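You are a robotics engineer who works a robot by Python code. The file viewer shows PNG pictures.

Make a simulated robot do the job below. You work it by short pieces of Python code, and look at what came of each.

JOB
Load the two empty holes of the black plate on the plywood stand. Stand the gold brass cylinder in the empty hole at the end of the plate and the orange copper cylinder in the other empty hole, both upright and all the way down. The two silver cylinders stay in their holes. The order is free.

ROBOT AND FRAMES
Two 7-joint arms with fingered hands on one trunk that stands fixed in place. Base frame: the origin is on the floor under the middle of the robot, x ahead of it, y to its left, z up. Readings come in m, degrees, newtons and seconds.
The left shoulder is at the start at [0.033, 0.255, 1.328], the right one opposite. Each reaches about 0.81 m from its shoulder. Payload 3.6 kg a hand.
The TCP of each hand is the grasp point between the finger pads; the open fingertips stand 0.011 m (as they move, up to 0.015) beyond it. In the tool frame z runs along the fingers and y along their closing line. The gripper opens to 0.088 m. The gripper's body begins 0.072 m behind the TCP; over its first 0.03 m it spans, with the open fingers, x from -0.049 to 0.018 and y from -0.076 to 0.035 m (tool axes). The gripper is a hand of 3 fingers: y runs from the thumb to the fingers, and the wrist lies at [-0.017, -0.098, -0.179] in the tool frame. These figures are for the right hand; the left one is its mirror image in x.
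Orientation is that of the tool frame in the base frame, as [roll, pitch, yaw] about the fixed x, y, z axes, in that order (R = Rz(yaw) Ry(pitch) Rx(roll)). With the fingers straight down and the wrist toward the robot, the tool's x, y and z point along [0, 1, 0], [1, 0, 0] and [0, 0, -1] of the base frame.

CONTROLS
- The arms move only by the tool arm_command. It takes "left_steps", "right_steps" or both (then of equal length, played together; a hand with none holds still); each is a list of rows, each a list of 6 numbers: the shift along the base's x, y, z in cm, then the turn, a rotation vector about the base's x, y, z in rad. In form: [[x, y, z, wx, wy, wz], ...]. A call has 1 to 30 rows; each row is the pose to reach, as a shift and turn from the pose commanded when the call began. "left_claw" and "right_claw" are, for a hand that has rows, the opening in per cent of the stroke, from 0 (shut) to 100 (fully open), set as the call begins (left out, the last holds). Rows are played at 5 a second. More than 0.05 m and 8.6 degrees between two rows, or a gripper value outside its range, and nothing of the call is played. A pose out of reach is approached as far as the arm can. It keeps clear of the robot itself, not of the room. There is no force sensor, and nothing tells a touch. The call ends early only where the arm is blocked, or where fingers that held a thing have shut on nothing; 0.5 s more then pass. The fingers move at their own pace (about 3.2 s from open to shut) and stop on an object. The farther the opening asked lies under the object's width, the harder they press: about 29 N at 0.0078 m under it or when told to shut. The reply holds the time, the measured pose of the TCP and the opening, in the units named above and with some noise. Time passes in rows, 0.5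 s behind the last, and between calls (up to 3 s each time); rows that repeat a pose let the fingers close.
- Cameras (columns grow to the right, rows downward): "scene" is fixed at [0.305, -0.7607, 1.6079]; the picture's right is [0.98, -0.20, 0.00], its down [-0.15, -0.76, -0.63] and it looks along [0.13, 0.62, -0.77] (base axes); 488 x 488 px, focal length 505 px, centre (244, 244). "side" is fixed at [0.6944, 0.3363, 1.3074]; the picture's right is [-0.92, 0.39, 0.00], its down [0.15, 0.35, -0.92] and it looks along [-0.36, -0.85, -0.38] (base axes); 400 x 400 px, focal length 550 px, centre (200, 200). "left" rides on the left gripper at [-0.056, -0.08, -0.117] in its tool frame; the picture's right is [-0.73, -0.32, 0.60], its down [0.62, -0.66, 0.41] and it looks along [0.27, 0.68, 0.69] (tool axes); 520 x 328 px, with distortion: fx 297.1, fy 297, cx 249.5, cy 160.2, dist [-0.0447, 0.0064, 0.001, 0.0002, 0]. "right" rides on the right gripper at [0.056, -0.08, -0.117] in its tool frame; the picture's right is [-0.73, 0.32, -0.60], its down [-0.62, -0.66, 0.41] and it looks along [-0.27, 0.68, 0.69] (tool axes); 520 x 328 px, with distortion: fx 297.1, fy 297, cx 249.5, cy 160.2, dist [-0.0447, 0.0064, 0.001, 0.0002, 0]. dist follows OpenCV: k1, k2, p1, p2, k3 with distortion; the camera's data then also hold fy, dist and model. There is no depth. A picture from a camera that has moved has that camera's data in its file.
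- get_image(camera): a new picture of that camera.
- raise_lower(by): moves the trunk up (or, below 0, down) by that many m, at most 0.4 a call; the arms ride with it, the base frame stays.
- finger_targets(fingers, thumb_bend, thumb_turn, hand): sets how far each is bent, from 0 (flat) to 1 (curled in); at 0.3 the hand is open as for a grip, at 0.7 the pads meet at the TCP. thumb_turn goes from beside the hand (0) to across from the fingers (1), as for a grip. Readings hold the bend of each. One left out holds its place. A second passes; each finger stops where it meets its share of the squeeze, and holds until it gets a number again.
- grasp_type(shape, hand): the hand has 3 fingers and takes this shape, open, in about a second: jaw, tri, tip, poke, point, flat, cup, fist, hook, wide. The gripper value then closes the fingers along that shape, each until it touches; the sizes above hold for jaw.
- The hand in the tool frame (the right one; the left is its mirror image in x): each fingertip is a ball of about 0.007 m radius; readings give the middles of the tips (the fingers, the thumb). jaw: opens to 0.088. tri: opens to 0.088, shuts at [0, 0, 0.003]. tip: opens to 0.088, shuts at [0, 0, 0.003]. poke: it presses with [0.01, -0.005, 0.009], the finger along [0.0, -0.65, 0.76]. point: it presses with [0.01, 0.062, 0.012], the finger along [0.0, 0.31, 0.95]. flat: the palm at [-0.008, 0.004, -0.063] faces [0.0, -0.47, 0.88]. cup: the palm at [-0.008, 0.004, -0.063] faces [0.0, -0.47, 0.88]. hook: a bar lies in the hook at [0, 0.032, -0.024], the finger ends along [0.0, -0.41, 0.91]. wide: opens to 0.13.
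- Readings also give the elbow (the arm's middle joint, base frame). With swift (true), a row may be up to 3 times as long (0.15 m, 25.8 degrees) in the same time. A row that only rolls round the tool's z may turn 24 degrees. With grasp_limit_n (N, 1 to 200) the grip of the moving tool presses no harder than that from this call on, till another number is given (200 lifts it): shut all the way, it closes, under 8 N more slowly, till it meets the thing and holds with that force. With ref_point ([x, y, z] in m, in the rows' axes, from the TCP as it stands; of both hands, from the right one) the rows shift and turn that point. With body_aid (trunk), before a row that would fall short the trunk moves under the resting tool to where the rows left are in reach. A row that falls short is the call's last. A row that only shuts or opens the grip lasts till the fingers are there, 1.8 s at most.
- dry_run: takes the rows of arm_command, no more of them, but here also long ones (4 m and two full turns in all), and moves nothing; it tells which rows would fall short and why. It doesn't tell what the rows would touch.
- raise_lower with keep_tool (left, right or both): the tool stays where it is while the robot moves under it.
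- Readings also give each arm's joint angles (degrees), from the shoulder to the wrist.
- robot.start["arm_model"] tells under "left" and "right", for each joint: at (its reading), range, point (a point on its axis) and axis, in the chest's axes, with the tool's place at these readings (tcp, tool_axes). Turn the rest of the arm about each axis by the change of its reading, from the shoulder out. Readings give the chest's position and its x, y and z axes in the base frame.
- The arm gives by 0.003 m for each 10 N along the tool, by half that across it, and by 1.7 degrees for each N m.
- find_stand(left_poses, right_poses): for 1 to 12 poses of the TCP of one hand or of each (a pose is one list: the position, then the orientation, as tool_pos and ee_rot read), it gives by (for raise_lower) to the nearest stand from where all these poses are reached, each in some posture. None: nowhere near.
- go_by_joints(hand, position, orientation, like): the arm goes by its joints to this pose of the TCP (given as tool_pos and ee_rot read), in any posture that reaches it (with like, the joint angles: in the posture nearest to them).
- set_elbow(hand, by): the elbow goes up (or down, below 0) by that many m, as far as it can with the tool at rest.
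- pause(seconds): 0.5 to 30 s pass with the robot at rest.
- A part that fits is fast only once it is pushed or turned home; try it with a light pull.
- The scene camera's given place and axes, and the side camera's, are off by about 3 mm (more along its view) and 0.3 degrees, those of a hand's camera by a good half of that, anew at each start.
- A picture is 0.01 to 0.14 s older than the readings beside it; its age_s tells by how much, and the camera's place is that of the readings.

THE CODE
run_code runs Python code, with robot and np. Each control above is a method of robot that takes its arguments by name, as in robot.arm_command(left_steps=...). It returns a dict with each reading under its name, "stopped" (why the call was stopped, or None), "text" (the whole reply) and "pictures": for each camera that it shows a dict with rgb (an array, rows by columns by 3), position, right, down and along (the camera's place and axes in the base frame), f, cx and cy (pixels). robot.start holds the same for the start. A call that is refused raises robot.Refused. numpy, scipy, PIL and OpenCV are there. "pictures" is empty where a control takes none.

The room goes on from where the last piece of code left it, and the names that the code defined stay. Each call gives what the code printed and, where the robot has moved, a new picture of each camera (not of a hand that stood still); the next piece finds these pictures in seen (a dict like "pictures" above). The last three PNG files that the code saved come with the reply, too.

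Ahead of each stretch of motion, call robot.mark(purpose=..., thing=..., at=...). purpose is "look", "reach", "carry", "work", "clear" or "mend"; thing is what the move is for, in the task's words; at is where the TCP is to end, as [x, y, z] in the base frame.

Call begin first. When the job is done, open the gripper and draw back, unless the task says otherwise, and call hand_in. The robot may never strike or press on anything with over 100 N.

Request:
begin()

```text
The code runs in /workdir/runs/start0.
time_s: 0.0
left_tool_pos: [0.4733, -0.0665, 1.1895]
left_ee_rot: [-179.9, -0.2, 90.0]
left_width: 0.0876
left_shape: jaw
left_bend: [0.3, 0.3, 0.97]
left_fingertips: [[-0.0105, 0.0512, 0.0032], [0.0106, 0.0507, 0.0025], [0.0001, -0.0508, 0.0003]]
left_joint angles: [63.2, -10.4, -51.0, 92.7, 13.8, -115.4, 56.7]
left_elbow: [0.3059, 0.1743, 1.1976]
right_tool_pos: [0.326, -0.405, 1.1884]
right_ee_rot: [-179.9, -0.1, 89.9]
right_width: 0.0875
right_shape: jaw
right_bend: [0.3, 0.3, 0.97]
right_fingertips: [[0.0104, 0.0511, 0.0027], [-0.0104, 0.0513, 0.0032], [-0.0003, -0.0513, 0.0011]]
right_joint angles: [9.7, 145.0, -32.9, 141.1, 62.3, -10.0, 72.2]
right_elbow: [0.0227, -0.4497, 1.5759]
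trunk travel left (down, up): [-0.47, 0.288]
chest position: [0.0157, -0.0016, 1.3271]
chest axes: [[0.9994, -0.0004, -0.0352], [0.0004, 1.0, 0.0013], [0.0352, -0.0014, 0.9994]]
at 0 s; pictures: scene, right, left, side
```

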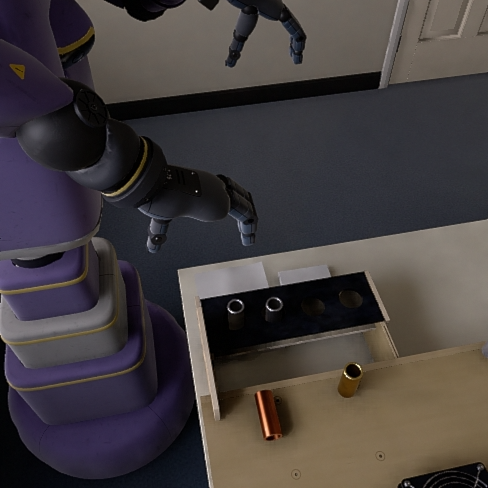

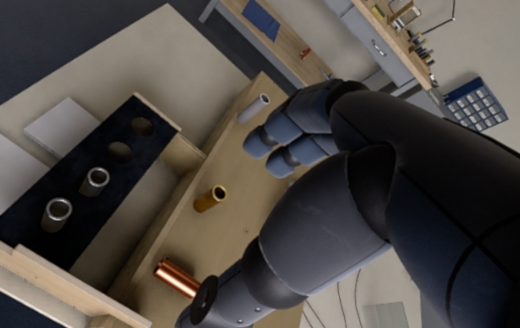

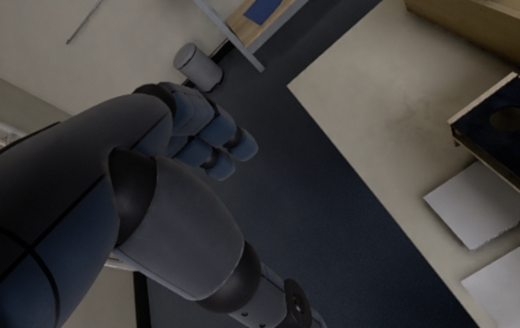

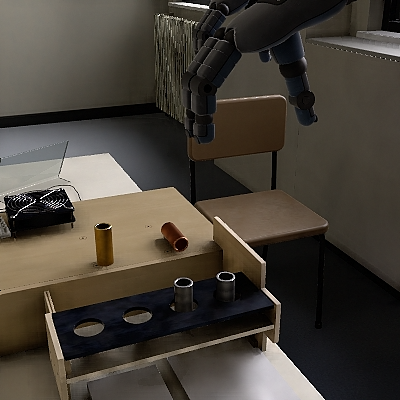

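```python
from PIL import Image
import json
S=robot.start
print(S.keys())
P0=S['pictures']
for k,p in P0.items():
    print(k,{a:b for a,b in p.items() if a!='rgb'})
print(S['arm_model'])
def crop(p,box,s,name,gain=1.0):
    im=p['rgb'].astype(np.float32)
    im=255*(im/255)**(1/gain)
    im=Image.fromarray(im.clip(0,255).astype(np.uint8)).crop(box)
    im=im.resize((im.width*s,im.height*s),Image.BICUBIC); im.save(name)
crop(P0['scene'],(180,250,420,470),5,'a.png',1.4)
crop(P0['side'],(30,190,300,400),4,'b.png',1.4)
crop(P0['right'],(0,70,290,328),4,'c.png',1.4)
```

```text
dict_keys(['stopped', 'text', 'time_s', 'left_tool_pos', 'left_ee_rot', 'left_width', 'left_shape', 'left_bend', 'left_fingertips', 'left_joint angles', 'left_elbow', 'right_tool_pos', 'right_ee_rot', 'right_width', 'right_shape', 'right_bend', 'right_fingertips', 'right_joint angles', 'right_elbow', 'trunk travel left (down, up)', 'chest position', 'chest axes', 'pictures', 'arm_model'])
scene {'position': array([ 0.305 , -0.7607,  1.6079]), 'right': array([ 0.9804, -0.1971,  0.    ]), 'down': array([-0.1524, -0.7578, -0.6345]), 'along': array([ 0.1251,  0.622 , -0.7729]), 'f': 504.7, 'cx': 244.0, 'cy': 244.0, 'age_s': 0.038}
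right {'position': array([ 0.2449, -0.3485,  1.3049]), 'right': array([ 0.3198, -0.7352,  0.5977]), 'down': array([-0.6663, -0.623 , -0.4098]), 'along': array([ 0.6736, -0.2672, -0.6891]), 'f': 297.1, 'cx': 249.5, 'cy': 160.2, 'fy': 297.0, 'dist': array([-0.0447,  0.0064,  0.001 ,  0.0002,  0.    ]), 'model': 'radial', 'age_s': 0.041}
left {'position': array([ 0.3938, -0.1233,  1.3072]), 'right': array([-0.3179, -0.7338, -0.6004]), 'down': array([-0.6659,  0.6235, -0.4096]), 'along': array([ 0.6749,  0.2696, -0.6869]), 'f': 297.1, 'cx': 249.5, 'cy': 160.2, 'fy': 297.0, 'dist': array([-0.0447,  0.0064,  0.001 ,  0.0002,  0.    ]), 'model': 'radial', 'age_s': 0.036}
side {'position': array([0.6944, 0.3363, 1.3074]), 'right': array([-0.9203,  0.3912,  0.    ]), 'down': array([ 0.1505,  0.3541, -0.923 ]), 'along': array([-0.3611, -0.8495, -0.3847]), 'f': 549.5, 'cx': 200.0, 'cy': 200.0, 'age_s': 0.037}
{'left': {'at': [63.22, -10.44, -51.0, 92.71, 13.8, -115.43, 56.7], 'range': [[-66.0, 170.0], [-23.0, 147.0], [-147.0, 147.0], [2.0, 144.0], [-164.0, 164.0], [-115.0, 115.0], [-172.0, 172.0]], 'point': [[0.0171, 0.1884, 0.0005], [0.0171, 0.2564, 0.0004], [0.0994, 0.2394, -0.0409], [0.2959, 0.1774, -0.1189], [0.3323, 0.1016, -0.0713], [0.3547, -0.0461, 0.0554], [0.3894, -0.0461, 0.0127]], 'axis': [[0.0, -1.0, 0.0013], [0.4486, 0.0012, 0.8937], [-0.8789, 0.1818, 0.441], [-0.4506, -0.6197, -0.6426], [-0.1148, 0.754, -0.6467], [-0.6487, -0.5499, -0.5261], [-0.6302, 0.0006, 0.7765]], 'slides': [False, False, False, False, False, False, False], 'tcp': [0.4589, -0.063, -0.1199], 'tool_axes': [[-0.0005, 1.0, -0.0012], [0.9994, 0.0005, 0.036], [0.036, -0.0011, -0.9994]]}, 'right': {'at': [9.67, 145.0, -32.9, 141.05, 62.32, -10.01, 72.18], 'range': [[-66.0, 170.0], [-23.0, 147.0], [-147.0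, 147.0], [2.0, 144.0], [-164.0, 164.0], [-115.0, 115.0], [-172.0, 172.0]], 'point': [[0.0171, -0.1848, 0.001], [0.0171, -0.2528, 0.0011], [0.004, -0.3064, 0.0767], [-0.0008, -0.4444, 0.2484], [0.0776, -0.4498, 0.1921], [0.2072, -0.4174, 0.0489], [0.2419, -0.4174, 0.0062]], 'axis': [[0.0, -1.0, 0.0013], [-0.9854, -0.0002, -0.1702], [-0.1394, -0.5724, 0.808], [0.4534, 0.6885, 0.566], [0.6618, 0.1653, -0.7312], [0.7393, -0.3054, 0.6001], [0.6302, -0.0002, -0.7765]], 'slides': [False, False, False, False, False, False, False], 'tcp': [0.3114, -0.4007, -0.1264], 'tool_axes': [[-0.0004, 1.0, -0.0006], [0.9994, 0.0004, 0.036], [0.036, -0.0006, -0.9994]]}}
at 0 s; pictures: a.png, b.png, c.png
```

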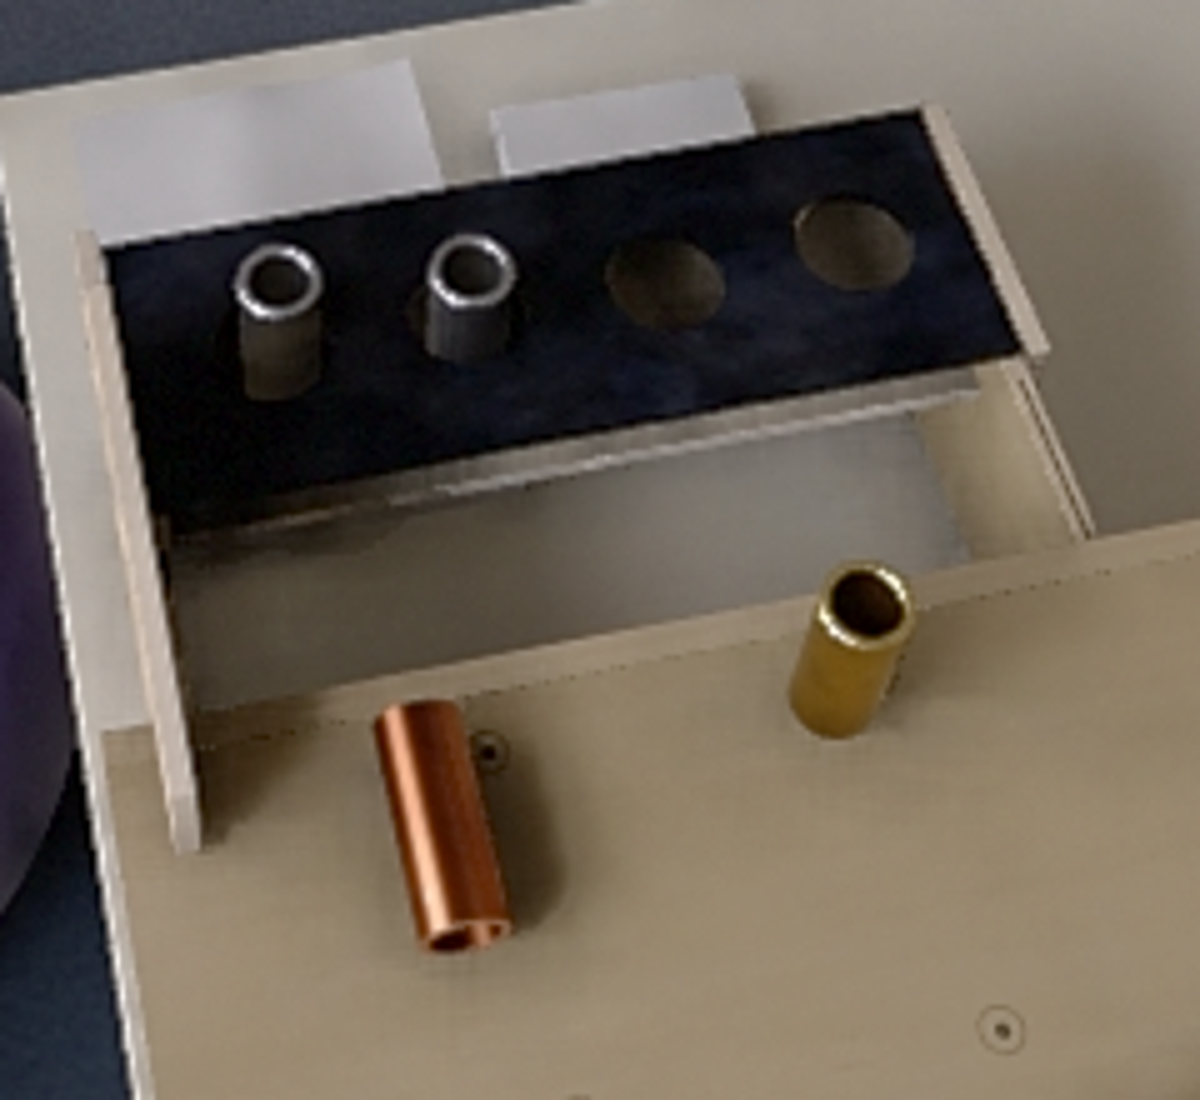

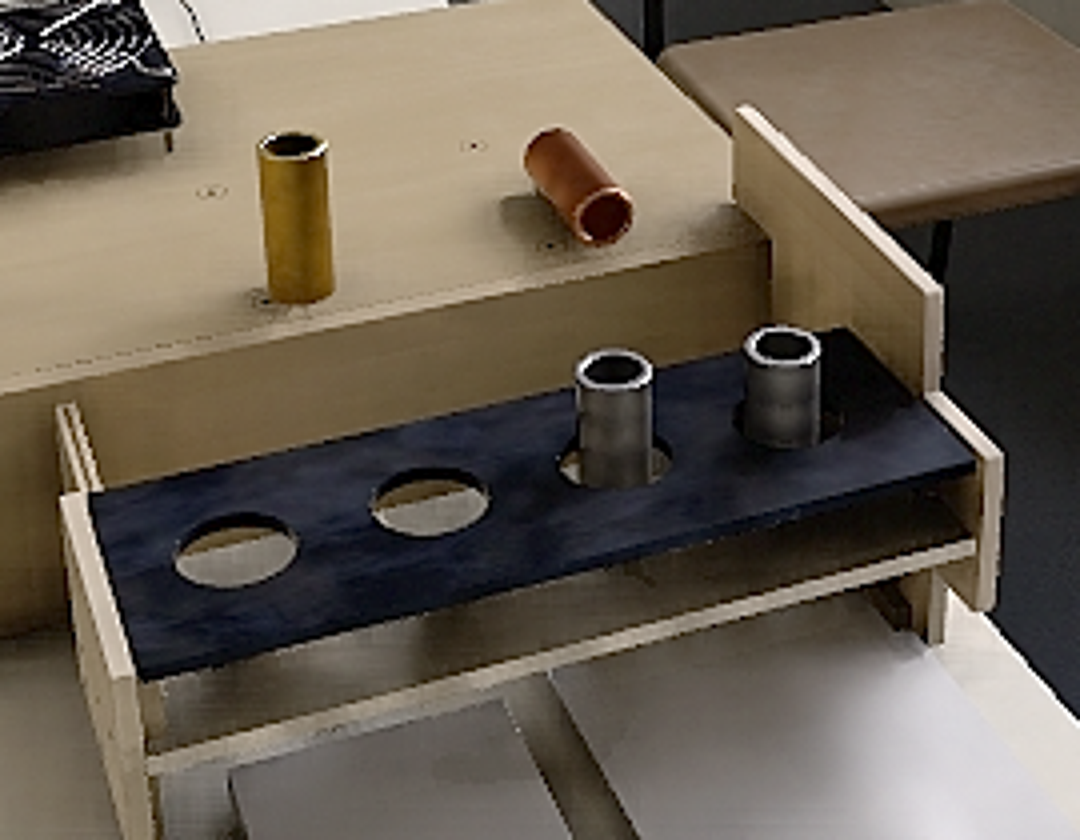

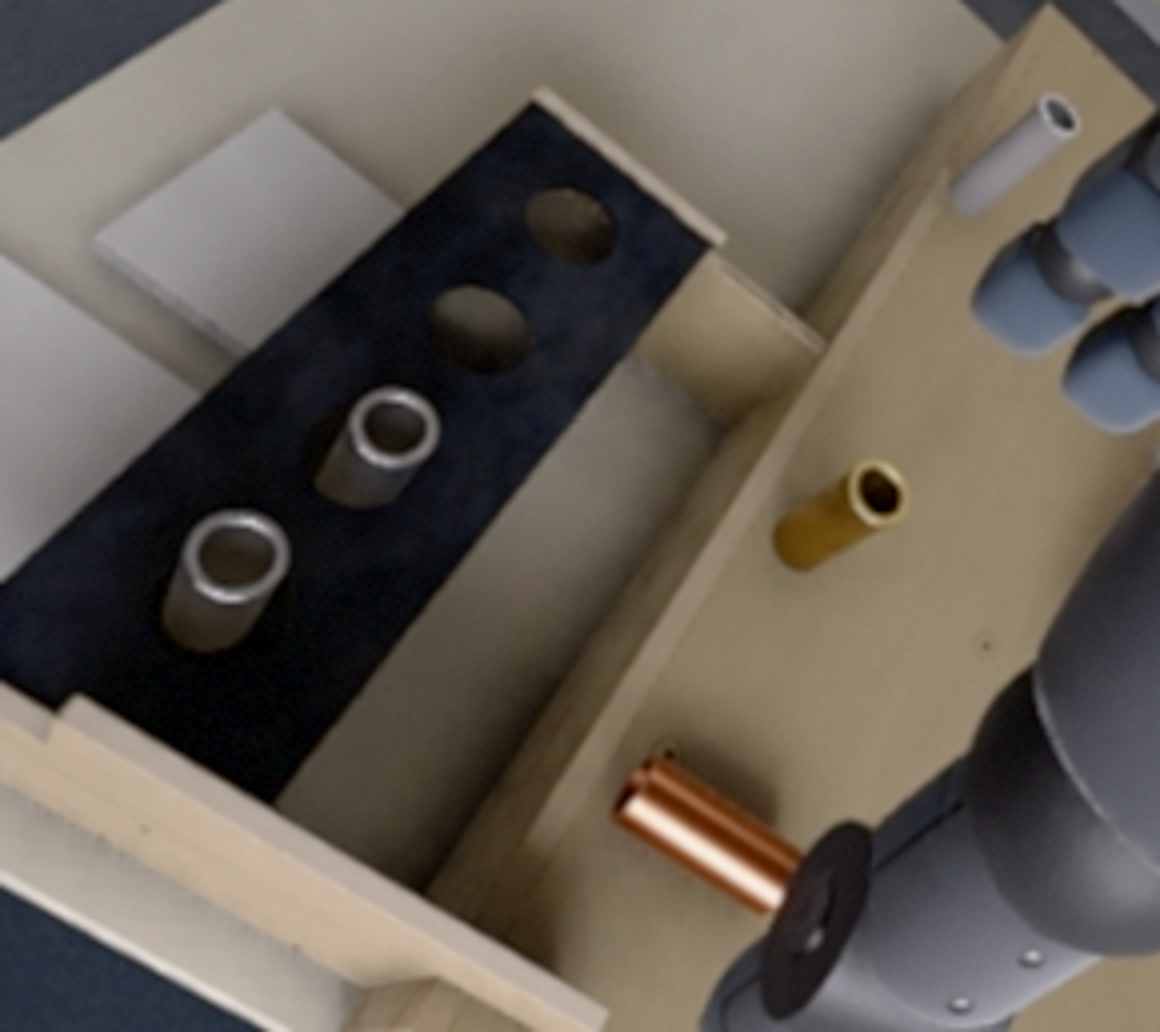

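```python
import cv2
from scipy.spatial.transform import Rotation as Rot
from scipy.optimize import least_squares
np.set_printoptions(precision=4,suppress=True,linewidth=160)
def camR(p): return np.array([p['right'],p['down'],p['along']])
def proj(p,X):
    X=np.atleast_2d(X); c=(X-p['position'])@camR(p).T
    x=c[:,0]/c[:,2]; y=c[:,1]/c[:,2]
    if 'dist' in p:
        k1,k2,p1,p2,k3=p['dist']; r2=x*x+y*y; f=1+k1*r2+k2*r2**2+k3*r2**3
        x,y=x*f+2*p1*x*y+p2*(r2+2*x*x), y*f+p1*(r2+2*y*y)+2*p2*x*y
    return np.c_[p['f']*x+p['cx'],p.get('fy',p['f'])*y+p['cy']]
def ray(p,uv):
    K=np.array([[p['f'],0,p['cx']],[0,p.get('fy',p['f']),p['cy']],[0,0,1]])
    n=cv2.undistortPoints(np.array([[uv]],float),K,np.array(p.get('dist',np.zeros(5)),float))[0,0]
    d=np.array([n[0],n[1],1])@camR(p); return d/np.linalg.norm(d)
def tri(obs):
    A=np.zeros((3,3));b=np.zeros(3)
    for p,uv in obs:
        d=ray(p,uv);M=np.eye(3)-np.outer(d,d);A+=M;b+=M@p['position']
    X=np.linalg.solve(A,b)
    return X,[ (proj(p,X)[0]-uv).round(1) for p,uv in obs]
def onz(p,uv,z):
    d=ray(p,uv); return p['position']+d*(z-p['position'][2])/d[2]
a=lambda u,v:(P0['scene'],np.array([180+u/5,250+v/5]))
b=lambda u,v:(P0['side'],np.array([30+u/4,190+v/4]))
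c=lambda u,v:(P0['right'],np.array([u/4,70+v/4]))
F={'hole_end':[a(854,243),b(236,549),c(571,225)],
'hole2':[a(665,282),b(430,501),c(480,328)],
'silv2':[a(471,270),b(614,369),c(394,428)],
'silv1':[a(278,282),b(782,345),c(236,555)],
'brass_top':[a(866,604),b(293,145),c(878,493)],
'screw1':[a(1002,1030),b(211,191),c(986,645)],
'screw2':[a(489,751),b(550,245),c(668,752)],
'cu_far':[a(466,935),b(552,155)],
'cu_near':[a(415,715),b(604,216),c(637,790)],
'plate_c1':[a(921,108),b(137,677),c(533,100)],
'plate_c2':[a(1021,354),b(90,492),c(712,247)],
'wall_top1':[a(184,797),b(745,107),c(598,1018)],
'wall_top2':[a(95,285),b(934,289),c(72,703)],
}
for k,o in F.items(): print(k,*tri(o))
g=robot.get_image(camera='scene'); print(g.keys(), g['text'])
```

```text
hole_end [ 0.587  -0.3114  0.8481] [array([-1.6,  0.6]), array([0.1, 0.8]), array([ 1.5, -1.2])]
hole2 [ 0.5164 -0.3133  0.848 ] [array([-1.6,  0.4]), array([-0.1,  0.6]), array([ 1.6, -1.1])]
silv2 [ 0.4431 -0.3174  0.8837] [array([-1.8,  0.7]), array([-0.1,  0.4]), array([ 1.6, -1.8])]
silv1 [ 0.3783 -0.3086  0.8836] [array([-1.8,  0.4]), array([0.2, 0.5]), array([ 2.4, -2. ])]
brass_top [ 0.5221 -0.4752  0.921 ] [array([-1.8,  1.1]), array([-0.2,  0.2]), array([ 0.8, -1.5])]
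screw1 [ 0.5383 -0.5805  0.8548] [array([-1.6,  1.3]), array([0.2, 0.2]), array([ 0.6, -1.6])]
screw2 [ 0.4133 -0.4704  0.8545] [array([-2. ,  0.8]), array([-0. ,  0.3]), array([ 1.2, -1.9])]
cu_far [ 0.3932 -0.527   0.8699] [array([-1.1, -0.1]), array([-0.9, -0. ])]
cu_near [ 0.391  -0.4618  0.8691] [array([-2.3,  1.7]), array([ 0. , -0.2]), array([ 0.8, -3.1])]
plate_c1 [ 0.6314 -0.2591  0.8463] [array([-1.7,  1. ]), array([-0.4,  0.5]), array([ 1.1, -1.4])]
plate_c2 [ 0.6286 -0.3663  0.8484] [array([-1.7,  0.5]), array([-0.2,  0.7]), array([ 1.3, -1. ])]
wall_top1 [ 0.3166 -0.4817  0.8983] [array([-3.3, -0. ]), array([-0.8,  0.5]), array([ 2. , -2.2])]
wall_top2 [ 0.3172 -0.305   0.8962] [array([-2.1,  0.1]), array([-0.5,  0.4]), array([ 2.3, -1.9])]
dict_keys(['stopped', 'text', 'taken', 'pictures']) taken
at 0 s; pictures: none, as the robot has not moved
```

```python
from PIL import ImageDraw
def avg(cam,n=6):
    ps=[robot.get_image(camera=cam)['pictures'][cam] for i in range(n)]
    p=dict(ps[-1]); p['rgb']=np.mean([q['rgb'].astype(np.float32) for q in ps],0)
    for k in ['position','right','down','along']: p[k]=np.mean([q[k] for q in ps],0)
    return p
A0={k:avg(k) for k in ['scene','side','right','left']}
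def Rof(r,h): return Rot.from_euler('xyz',r[h+'_ee_rot'],degrees=True).as_matrix()
def tips(r,h): return np.array(r[h+'_tool_pos'])+np.array(r[h+'_fingertips'])@Rof(r,h).T
def show(p,box,s,name,gain=1.4,pts=None,balls=None,lines=None):
    im=255*(np.asarray(p['rgb'],np.float32)/255)**(1/gain)
    im=Image.fromarray(im.clip(0,255).astype(np.uint8)).crop(box)
    im=im.resize((im.width*s,im.height*s),Image.BICUBIC); d=ImageDraw.Draw(im)
    T=lambda X:(proj(p,X)-box[:2])*s
    if pts is not None:
        for u,v in T(pts): d.ellipse([u-1,v-1,u+1,v+1],fill=(0,255,0))
    if balls is not None:
        for X in balls:
            u,v=T(X)[0]; r=0.007*p['f']/((X-p['position'])@p['along'])*s
            d.ellipse([u-r,v-r,u+r,v+r],outline=(255,0,0))
    if lines is not None:
        for L in lines: d.line([tuple(q) for q in T(L)],fill=(0,255,255))
    if name: im.save(name)
    return im
B=np.r_[tips(S,'left'),tips(S,'right')]
show(A0['scene'],(120,0,330,270),4,'a.png',1.8,balls=B)
show(A0['side'],(160,0,360,160),6,'b.png',2.0,balls=B)
show(A0['right'],(120,40,420,328),4,'c.png',1.6,balls=B[3:])
```

```text
at 0 s; pictures: a.png, b.png, c.png
```

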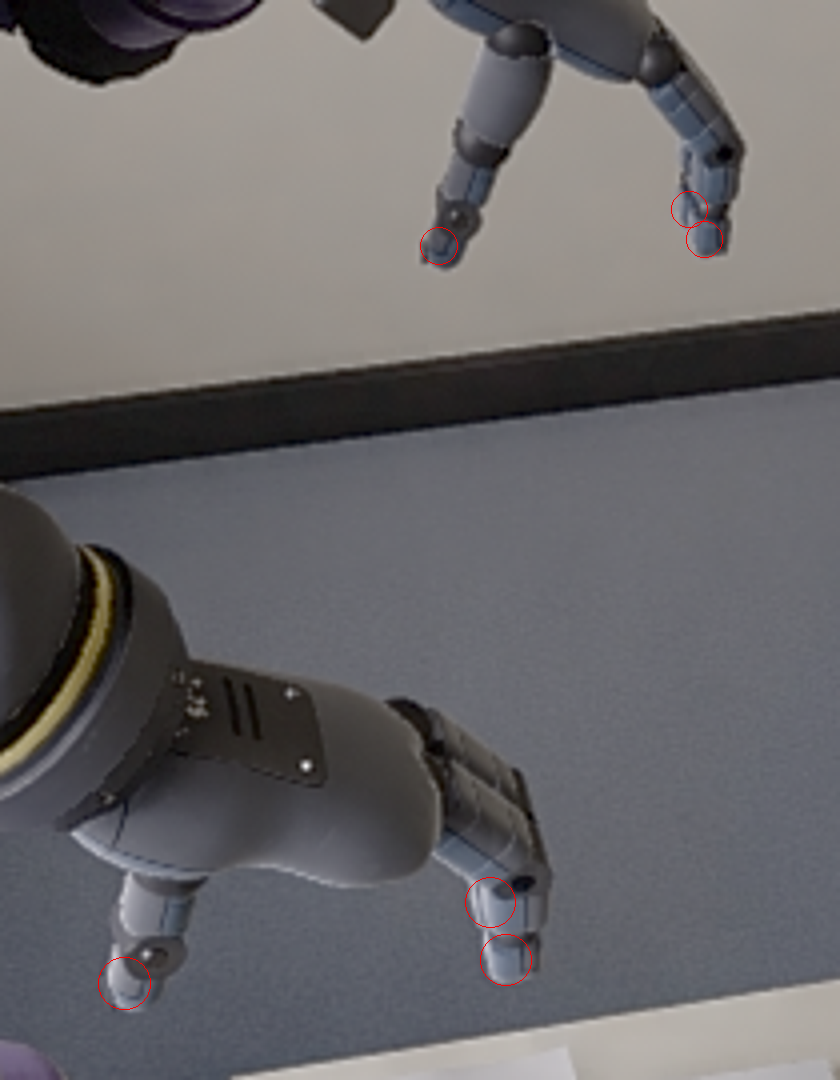

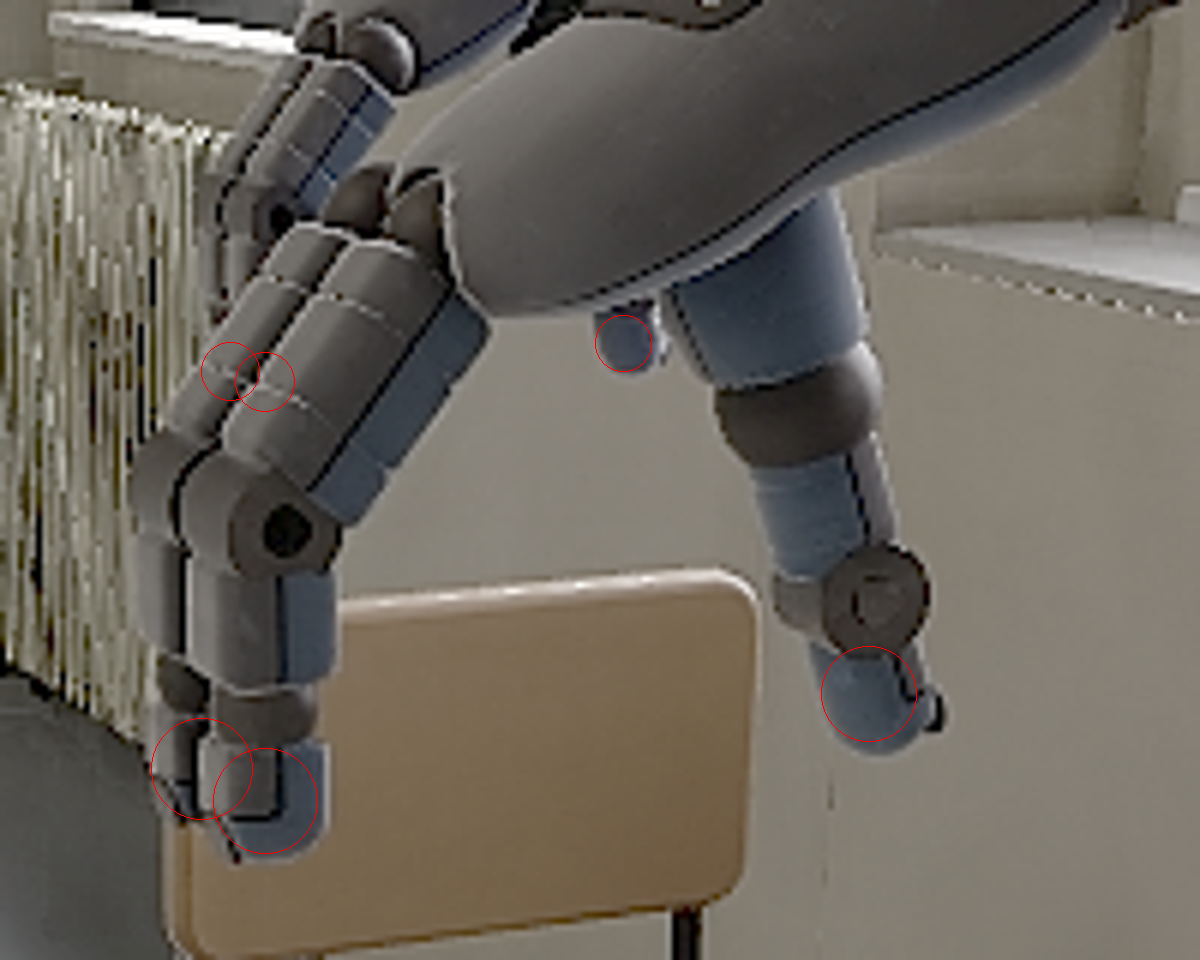

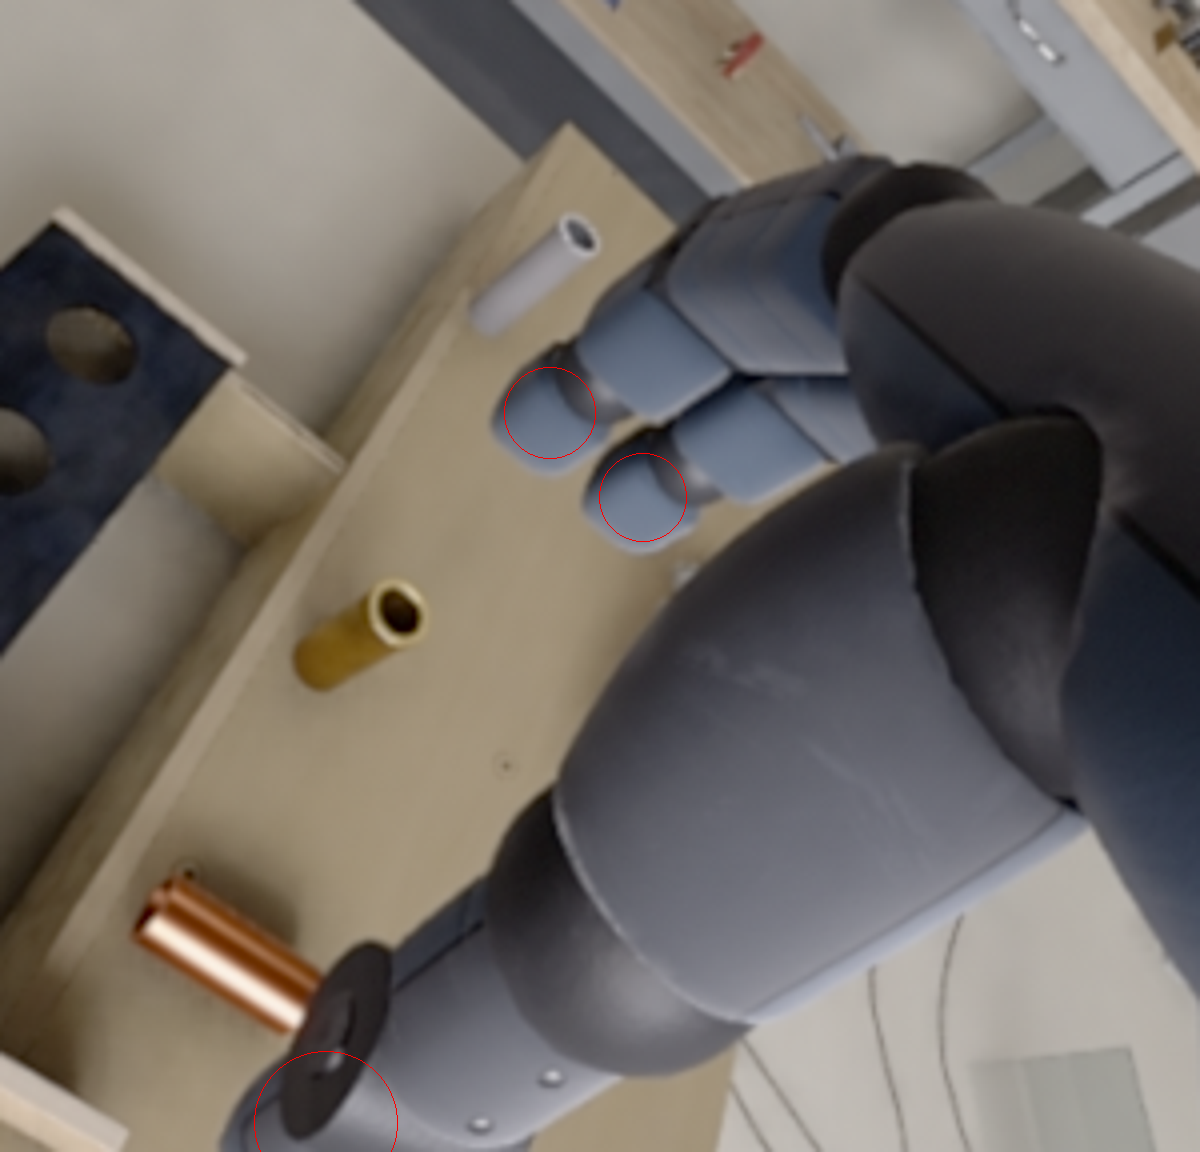

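```python
show(A0['left'],(270,0,520,328),4,'a.png',1.8)
show(A0['scene'],(240,350,390,460),8,'b.png',1.3)
show(A0['side'],(80,205,210,280),9,'c.png',1.4)
```

```text
at 0 s; pictures: a.png, b.png, c.png
```

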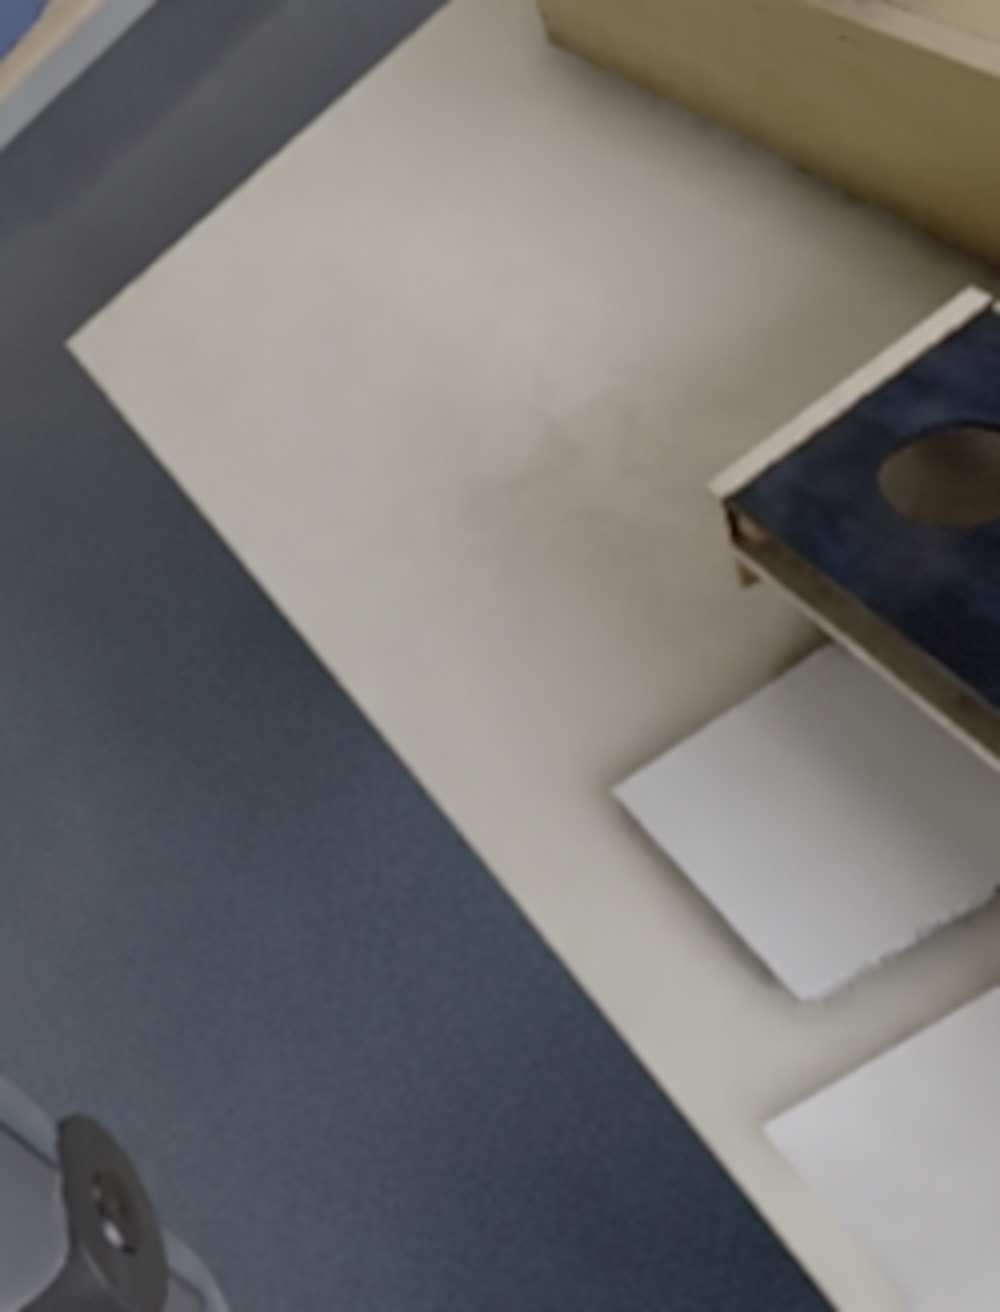

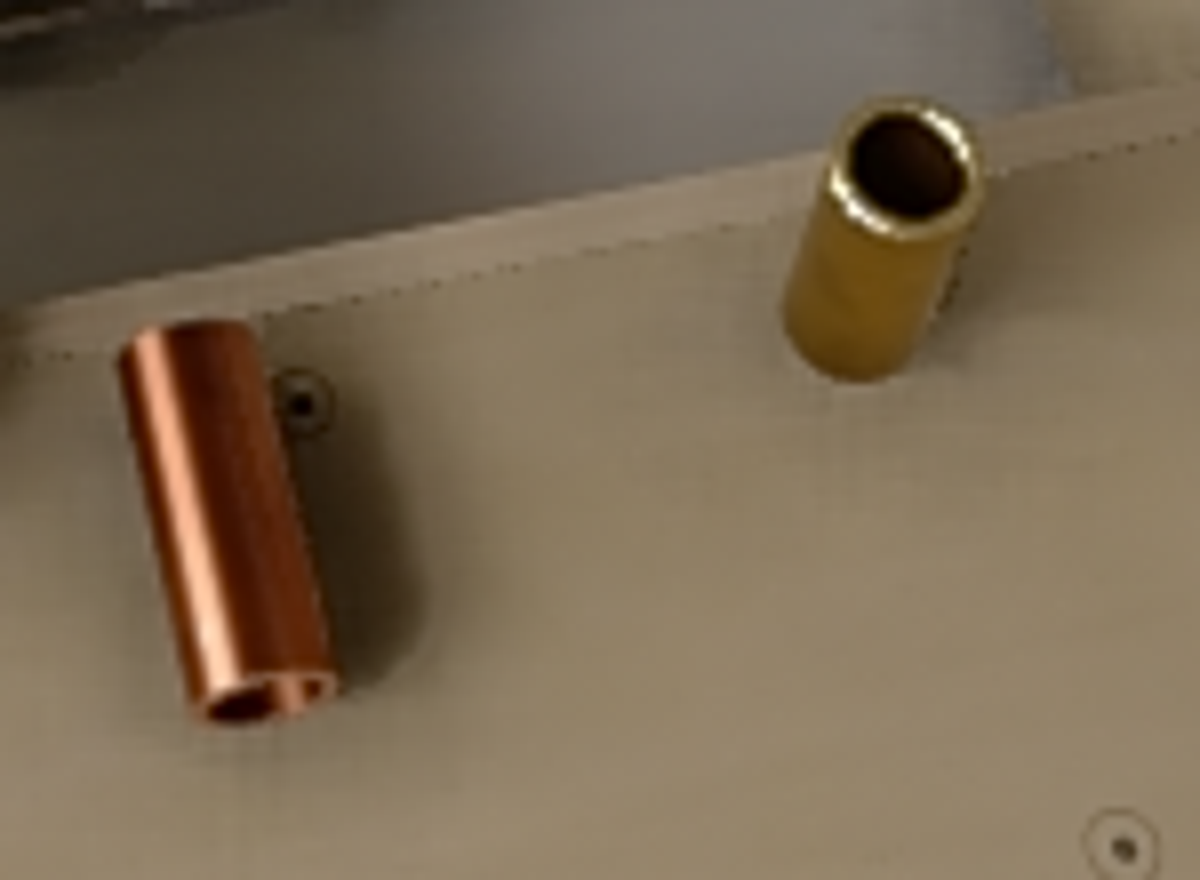

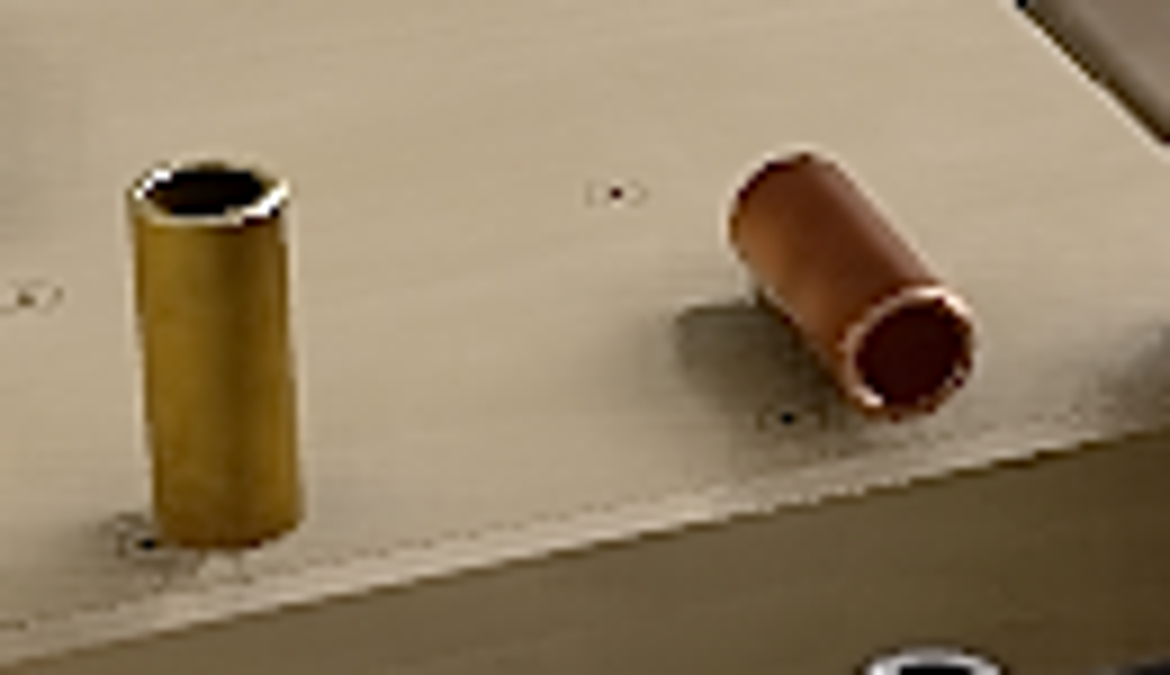

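```python
for k in A0: A0[k]['name']=k
a=lambda u,v:(A0['scene'],np.array([180+u/5,250+v/5]))
b=lambda u,v:(A0['side'],np.array([30+u/4,190+v/4]))
c=lambda u,v:(A0['right'],np.array([u/4,70+v/4]))
l=lambda u,v:(A0['left'],np.array([270+u/4,v/4]))
a2=lambda u,v:(A0['scene'],np.array([240+u/8,350+v/8]))
b2=lambda u,v:(A0['side'],np.array([80+u/9,205+v/9]))
F={'hole_end':[a(854,243),b(236,549),c(571,225)],
'hole2':[a(665,282),b(430,501),c(480,328)],
'silv2':[a(471,270),b(614,369),c(394,428)],
'silv1':[a(278,282),b(782,345),c(236,555)],
'brass_top':[a2(907,167),b2(210,192),c(878,493)],
'screw1':[a2(1123,848),b2(26,299),c(986,645)],
'screw2':[a2(301,403),b2(789,418),c(668,752)],
'plate_c1':[a(921,108),b(137,677),c(533,100),l(727,499)],
'plate_c2':[a(1021,354),b(90,492),c(712,247)],
'box1':[a(735,74),c(275,108),l(613,791)],
'box2':[a(491,110),c(96,240),l(804,1000)],
'paper':[a(408,58),l(763,1129)],
'tablec':[l(66,345),(A0['right'],np.array([167.5,3]))],
'sidew1':[a(941,104),c(543,86),l(708,487),b(113,678)],
'sidew2':[a(1049,351),c(727,239),l(974,286),b(61,496)],
}
TL,TR=tips(S,'left'),tips(S,'right')
K=[(A0['scene'],np.array([120+441/4,248/4]),TL[2]),(A0['scene'],np.array([120+706/4,238/4]),TL[0]),
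(A0['scene'],np.array([120+128/4,985/4]),TR[2]),(A0['scene'],np.array([120+507/4,958/4]),TR[1]),
(A0['side'],np.array([160+876/6,702/6]),TL[2]),(A0['side'],np.array([160+272/6,803/6]),TL[1]),(A0['side'],np.array([160+628/6,346/6]),TR[2]),
(A0['right'],np.array([120+548/4,40+416/4]),TR[0]),(A0['right'],np.array([120+640/4,40+498/4]),TR[1])]
cams=['scene','side','right','left']
def corr(p,x):
    q=dict(p); R=camR(p); R2=Rot.from_rotvec(x[3:]).as_matrix()@R
    q['position']=p['position']+x[:3]@R; q['right'],q['down'],q['along']=R2; return q
def BA(F,K):
    names=list(F); X0=np.array([tri(F[n])[0] for n in names])
    sig=np.array([[.003,.003,.005]+[np.radians(.3)]*3]*2+[[.0018,.0018,.0028]+[np.radians(.2)]*3]*2)
    def res(v):
        C=dict(zip(cams,v[:24].reshape(4,6))); X=v[24:].reshape(-1,3); r=[v[:24]/sig.ravel()]
        for n,x in zip(names,X):
            for p,uv in F[n]: r.append((proj(corr(p,C[p['name']]),x)[0]-uv)/0.4)
        for p,uv,x in K: r.append((proj(corr(p,C[p['name']]),x)[0]-uv)/(1.0 if p['name']!='right' else 1.8))
        D=dict(zip(names,X))
        r.append(np.array([D['hole_end'][2]-D['hole2'][2],D['silv1'][2]-D['silv2'][2],D['screw1'][2]-D['screw2'][2]])/0.0003)
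        return np.concatenate(r)
    s=least_squares(res,np.r_[np.zeros(24),X0.ravel()],loss='soft_l1',x_scale=0.003)
    cov=np.linalg.inv(s.jac.T@s.jac); sd=np.sqrt(np.diag(cov))[24:].reshape(-1,3)
    C=dict(zip(cams,s.x[:24].reshape(4,6))); D=dict(zip(names,s.x[24:].reshape(-1,3)))
    for k in C: print(k,C[k][:3],np.degrees(C[k][3:]))
    for n,e in zip(names,sd): print(n,D[n],e,[ (proj(corr(p,C[p['name']]),D[n])[0]-uv).round(1).tolist() for p,uv in F[n]])
    return C,D
C,D=BA(F,K)
Q={k:corr(A0[k],C[k]) for k in cams}
def circ(c,ax,r,n=40):
    ax=np.array(ax,float)/np.linalg.norm(ax); u=np.cross(ax,[1,0.01,0.02]);u/=np.linalg.norm(u);v=np.cross(ax,u)
    t=np.linspace(0,2*np.pi,n)[:,None]; return np.array(c)+r*(np.cos(t)*u+np.sin(t)*v)
cn=tri([(Q['scene'],a2(185,345)[1]),(Q['side'],b2(908,352)[1])]); cf=tri([(Q['scene'],a2(267,697)[1]),(Q['side'],b2(790,217)[1])])
print(cn,cf)
cn,cf=cn[0],cf[0]
zp=D['screw1'][2]
L=[circ(cn,cn-cf,.014),circ(cf,cn-cf,.014),circ(D['brass_top'],[0,0,1],.014),circ([*D['brass_top'][:2],zp],[0,0,1],.014),circ(D['hole2'],[0,0,1],.021),circ(D['hole_end'],[0,0,1],.021),circ(D['silv2'],[0,0,1],.015)]
show(Q['scene'],(220,280,390,450),7,'a.png',1.4,lines=L)
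show(Q['side'],(60,210,210,345),8,'b.png',1.4,lines=L)
show(Q['right'],(70,100,250,310),5,'c.png',1.4,lines=L)
```

```text
scene [ 0.0019 -0.0007 -0.0016] [ 0.1016  0.287  -0.2043]
side [-0.0012 -0.0004 -0.0003] [ 0.0057 -0.0467  0.106 ]
right [ 0.0008 -0.0003  0.0038] [-0.1673 -0.0625 -0.0722]
left [-0.0003 -0.0005  0.0025] [-0.1363  0.1216 -0.0393]
hole_end [ 0.5868 -0.3123  0.8486] [0.0014 0.0012 0.0017] [[0.0, -0.1], [0.2, 0.1], [0.4, -0.0]]
hole2 [ 0.5162 -0.3141  0.8486] [0.0013 0.0012 0.0017] [[0.0, -0.3], [0.0, 0.1], [0.2, 0.2]]
silv2 [ 0.443  -0.3182  0.8844] [0.0011 0.001  0.0015] [[-0.1, 0.2], [-0.1, -0.0], [-0.0, -0.2]]
silv1 [ 0.3784 -0.3094  0.8844] [0.001  0.001  0.0015] [[-0.0, -0.1], [0.1, 0.1], [0.1, -0.0]]
brass_top [ 0.5221 -0.4755  0.9212] [0.0013 0.0012 0.0016] [[-0.3, 0.1], [-0.2, -0.0], [0.1, -0.1]]
screw1 [ 0.5384 -0.5804  0.8545] [0.0016 0.0016 0.0019] [[0.2, 0.0], [0.2, -0.2], [-0.2, -0.1]]
screw2 [ 0.4133 -0.4707  0.8545] [0.0012 0.0012 0.0019] [[0.0, -0.1], [-0.1, 0.1], [-0.0, 0.2]]
plate_c1 [ 0.6309 -0.2604  0.8463] [0.0015 0.0013 0.0019] [[-0.1, 0.6], [-0.0, -0.2], [-0.0, -0.1], [-0.2, 0.1]]
plate_c2 [ 0.6283 -0.3671  0.8487] [0.0016 0.0013 0.0019] [[-0.0, -0.2], [0.0, 0.1], [0.4, 0.2]]
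box1 [ 0.5997 -0.1659  0.7549] [0.0018 0.0015 0.0029] [[-0.0, -0.1], [-0.2, 0.2], [-0.1, -0.3]]
box2 [ 0.4945 -0.1651  0.7553] [0.0016 0.0015 0.0033] [[0.3, 0.4], [-0.1, -0.8], [0.2, 0.2]]
paper [ 0.4674 -0.1238  0.7464] [0.0016 0.0016 0.0032] [[-0.2, 0.0], [-0.0, -0.1]]
tablec [ 1.0897 -0.1039  0.7387] [0.0096 0.0027 0.0074] [[-0.0, -0.1], [-0.1, 0.0]]
sidew1 [ 0.6385 -0.2596  0.8485] [0.0015 0.0013 0.0018] [[-0.2, -0.3], [-0.2, 0.3], [0.0, -0.3], [-0.1, 0.1]]
sidew2 [ 0.6383 -0.369   0.849 ] [0.0016 0.0013 0.0019] [[0.3, 0.2], [-0.1, -0.3], [0.1, 0.4], [0.0, -0.2]]
(array([ 0.392 , -0.4611,  0.8695]), [array([-0.1,  0. ]), array([-0.1, -0. ])]) (array([ 0.3919, -0.5282,  0.8686]), [array([-0.2,  0. ]), array([-0.1, -0. ])])
at 0 s; pictures: a.png, b.png, c.png
```

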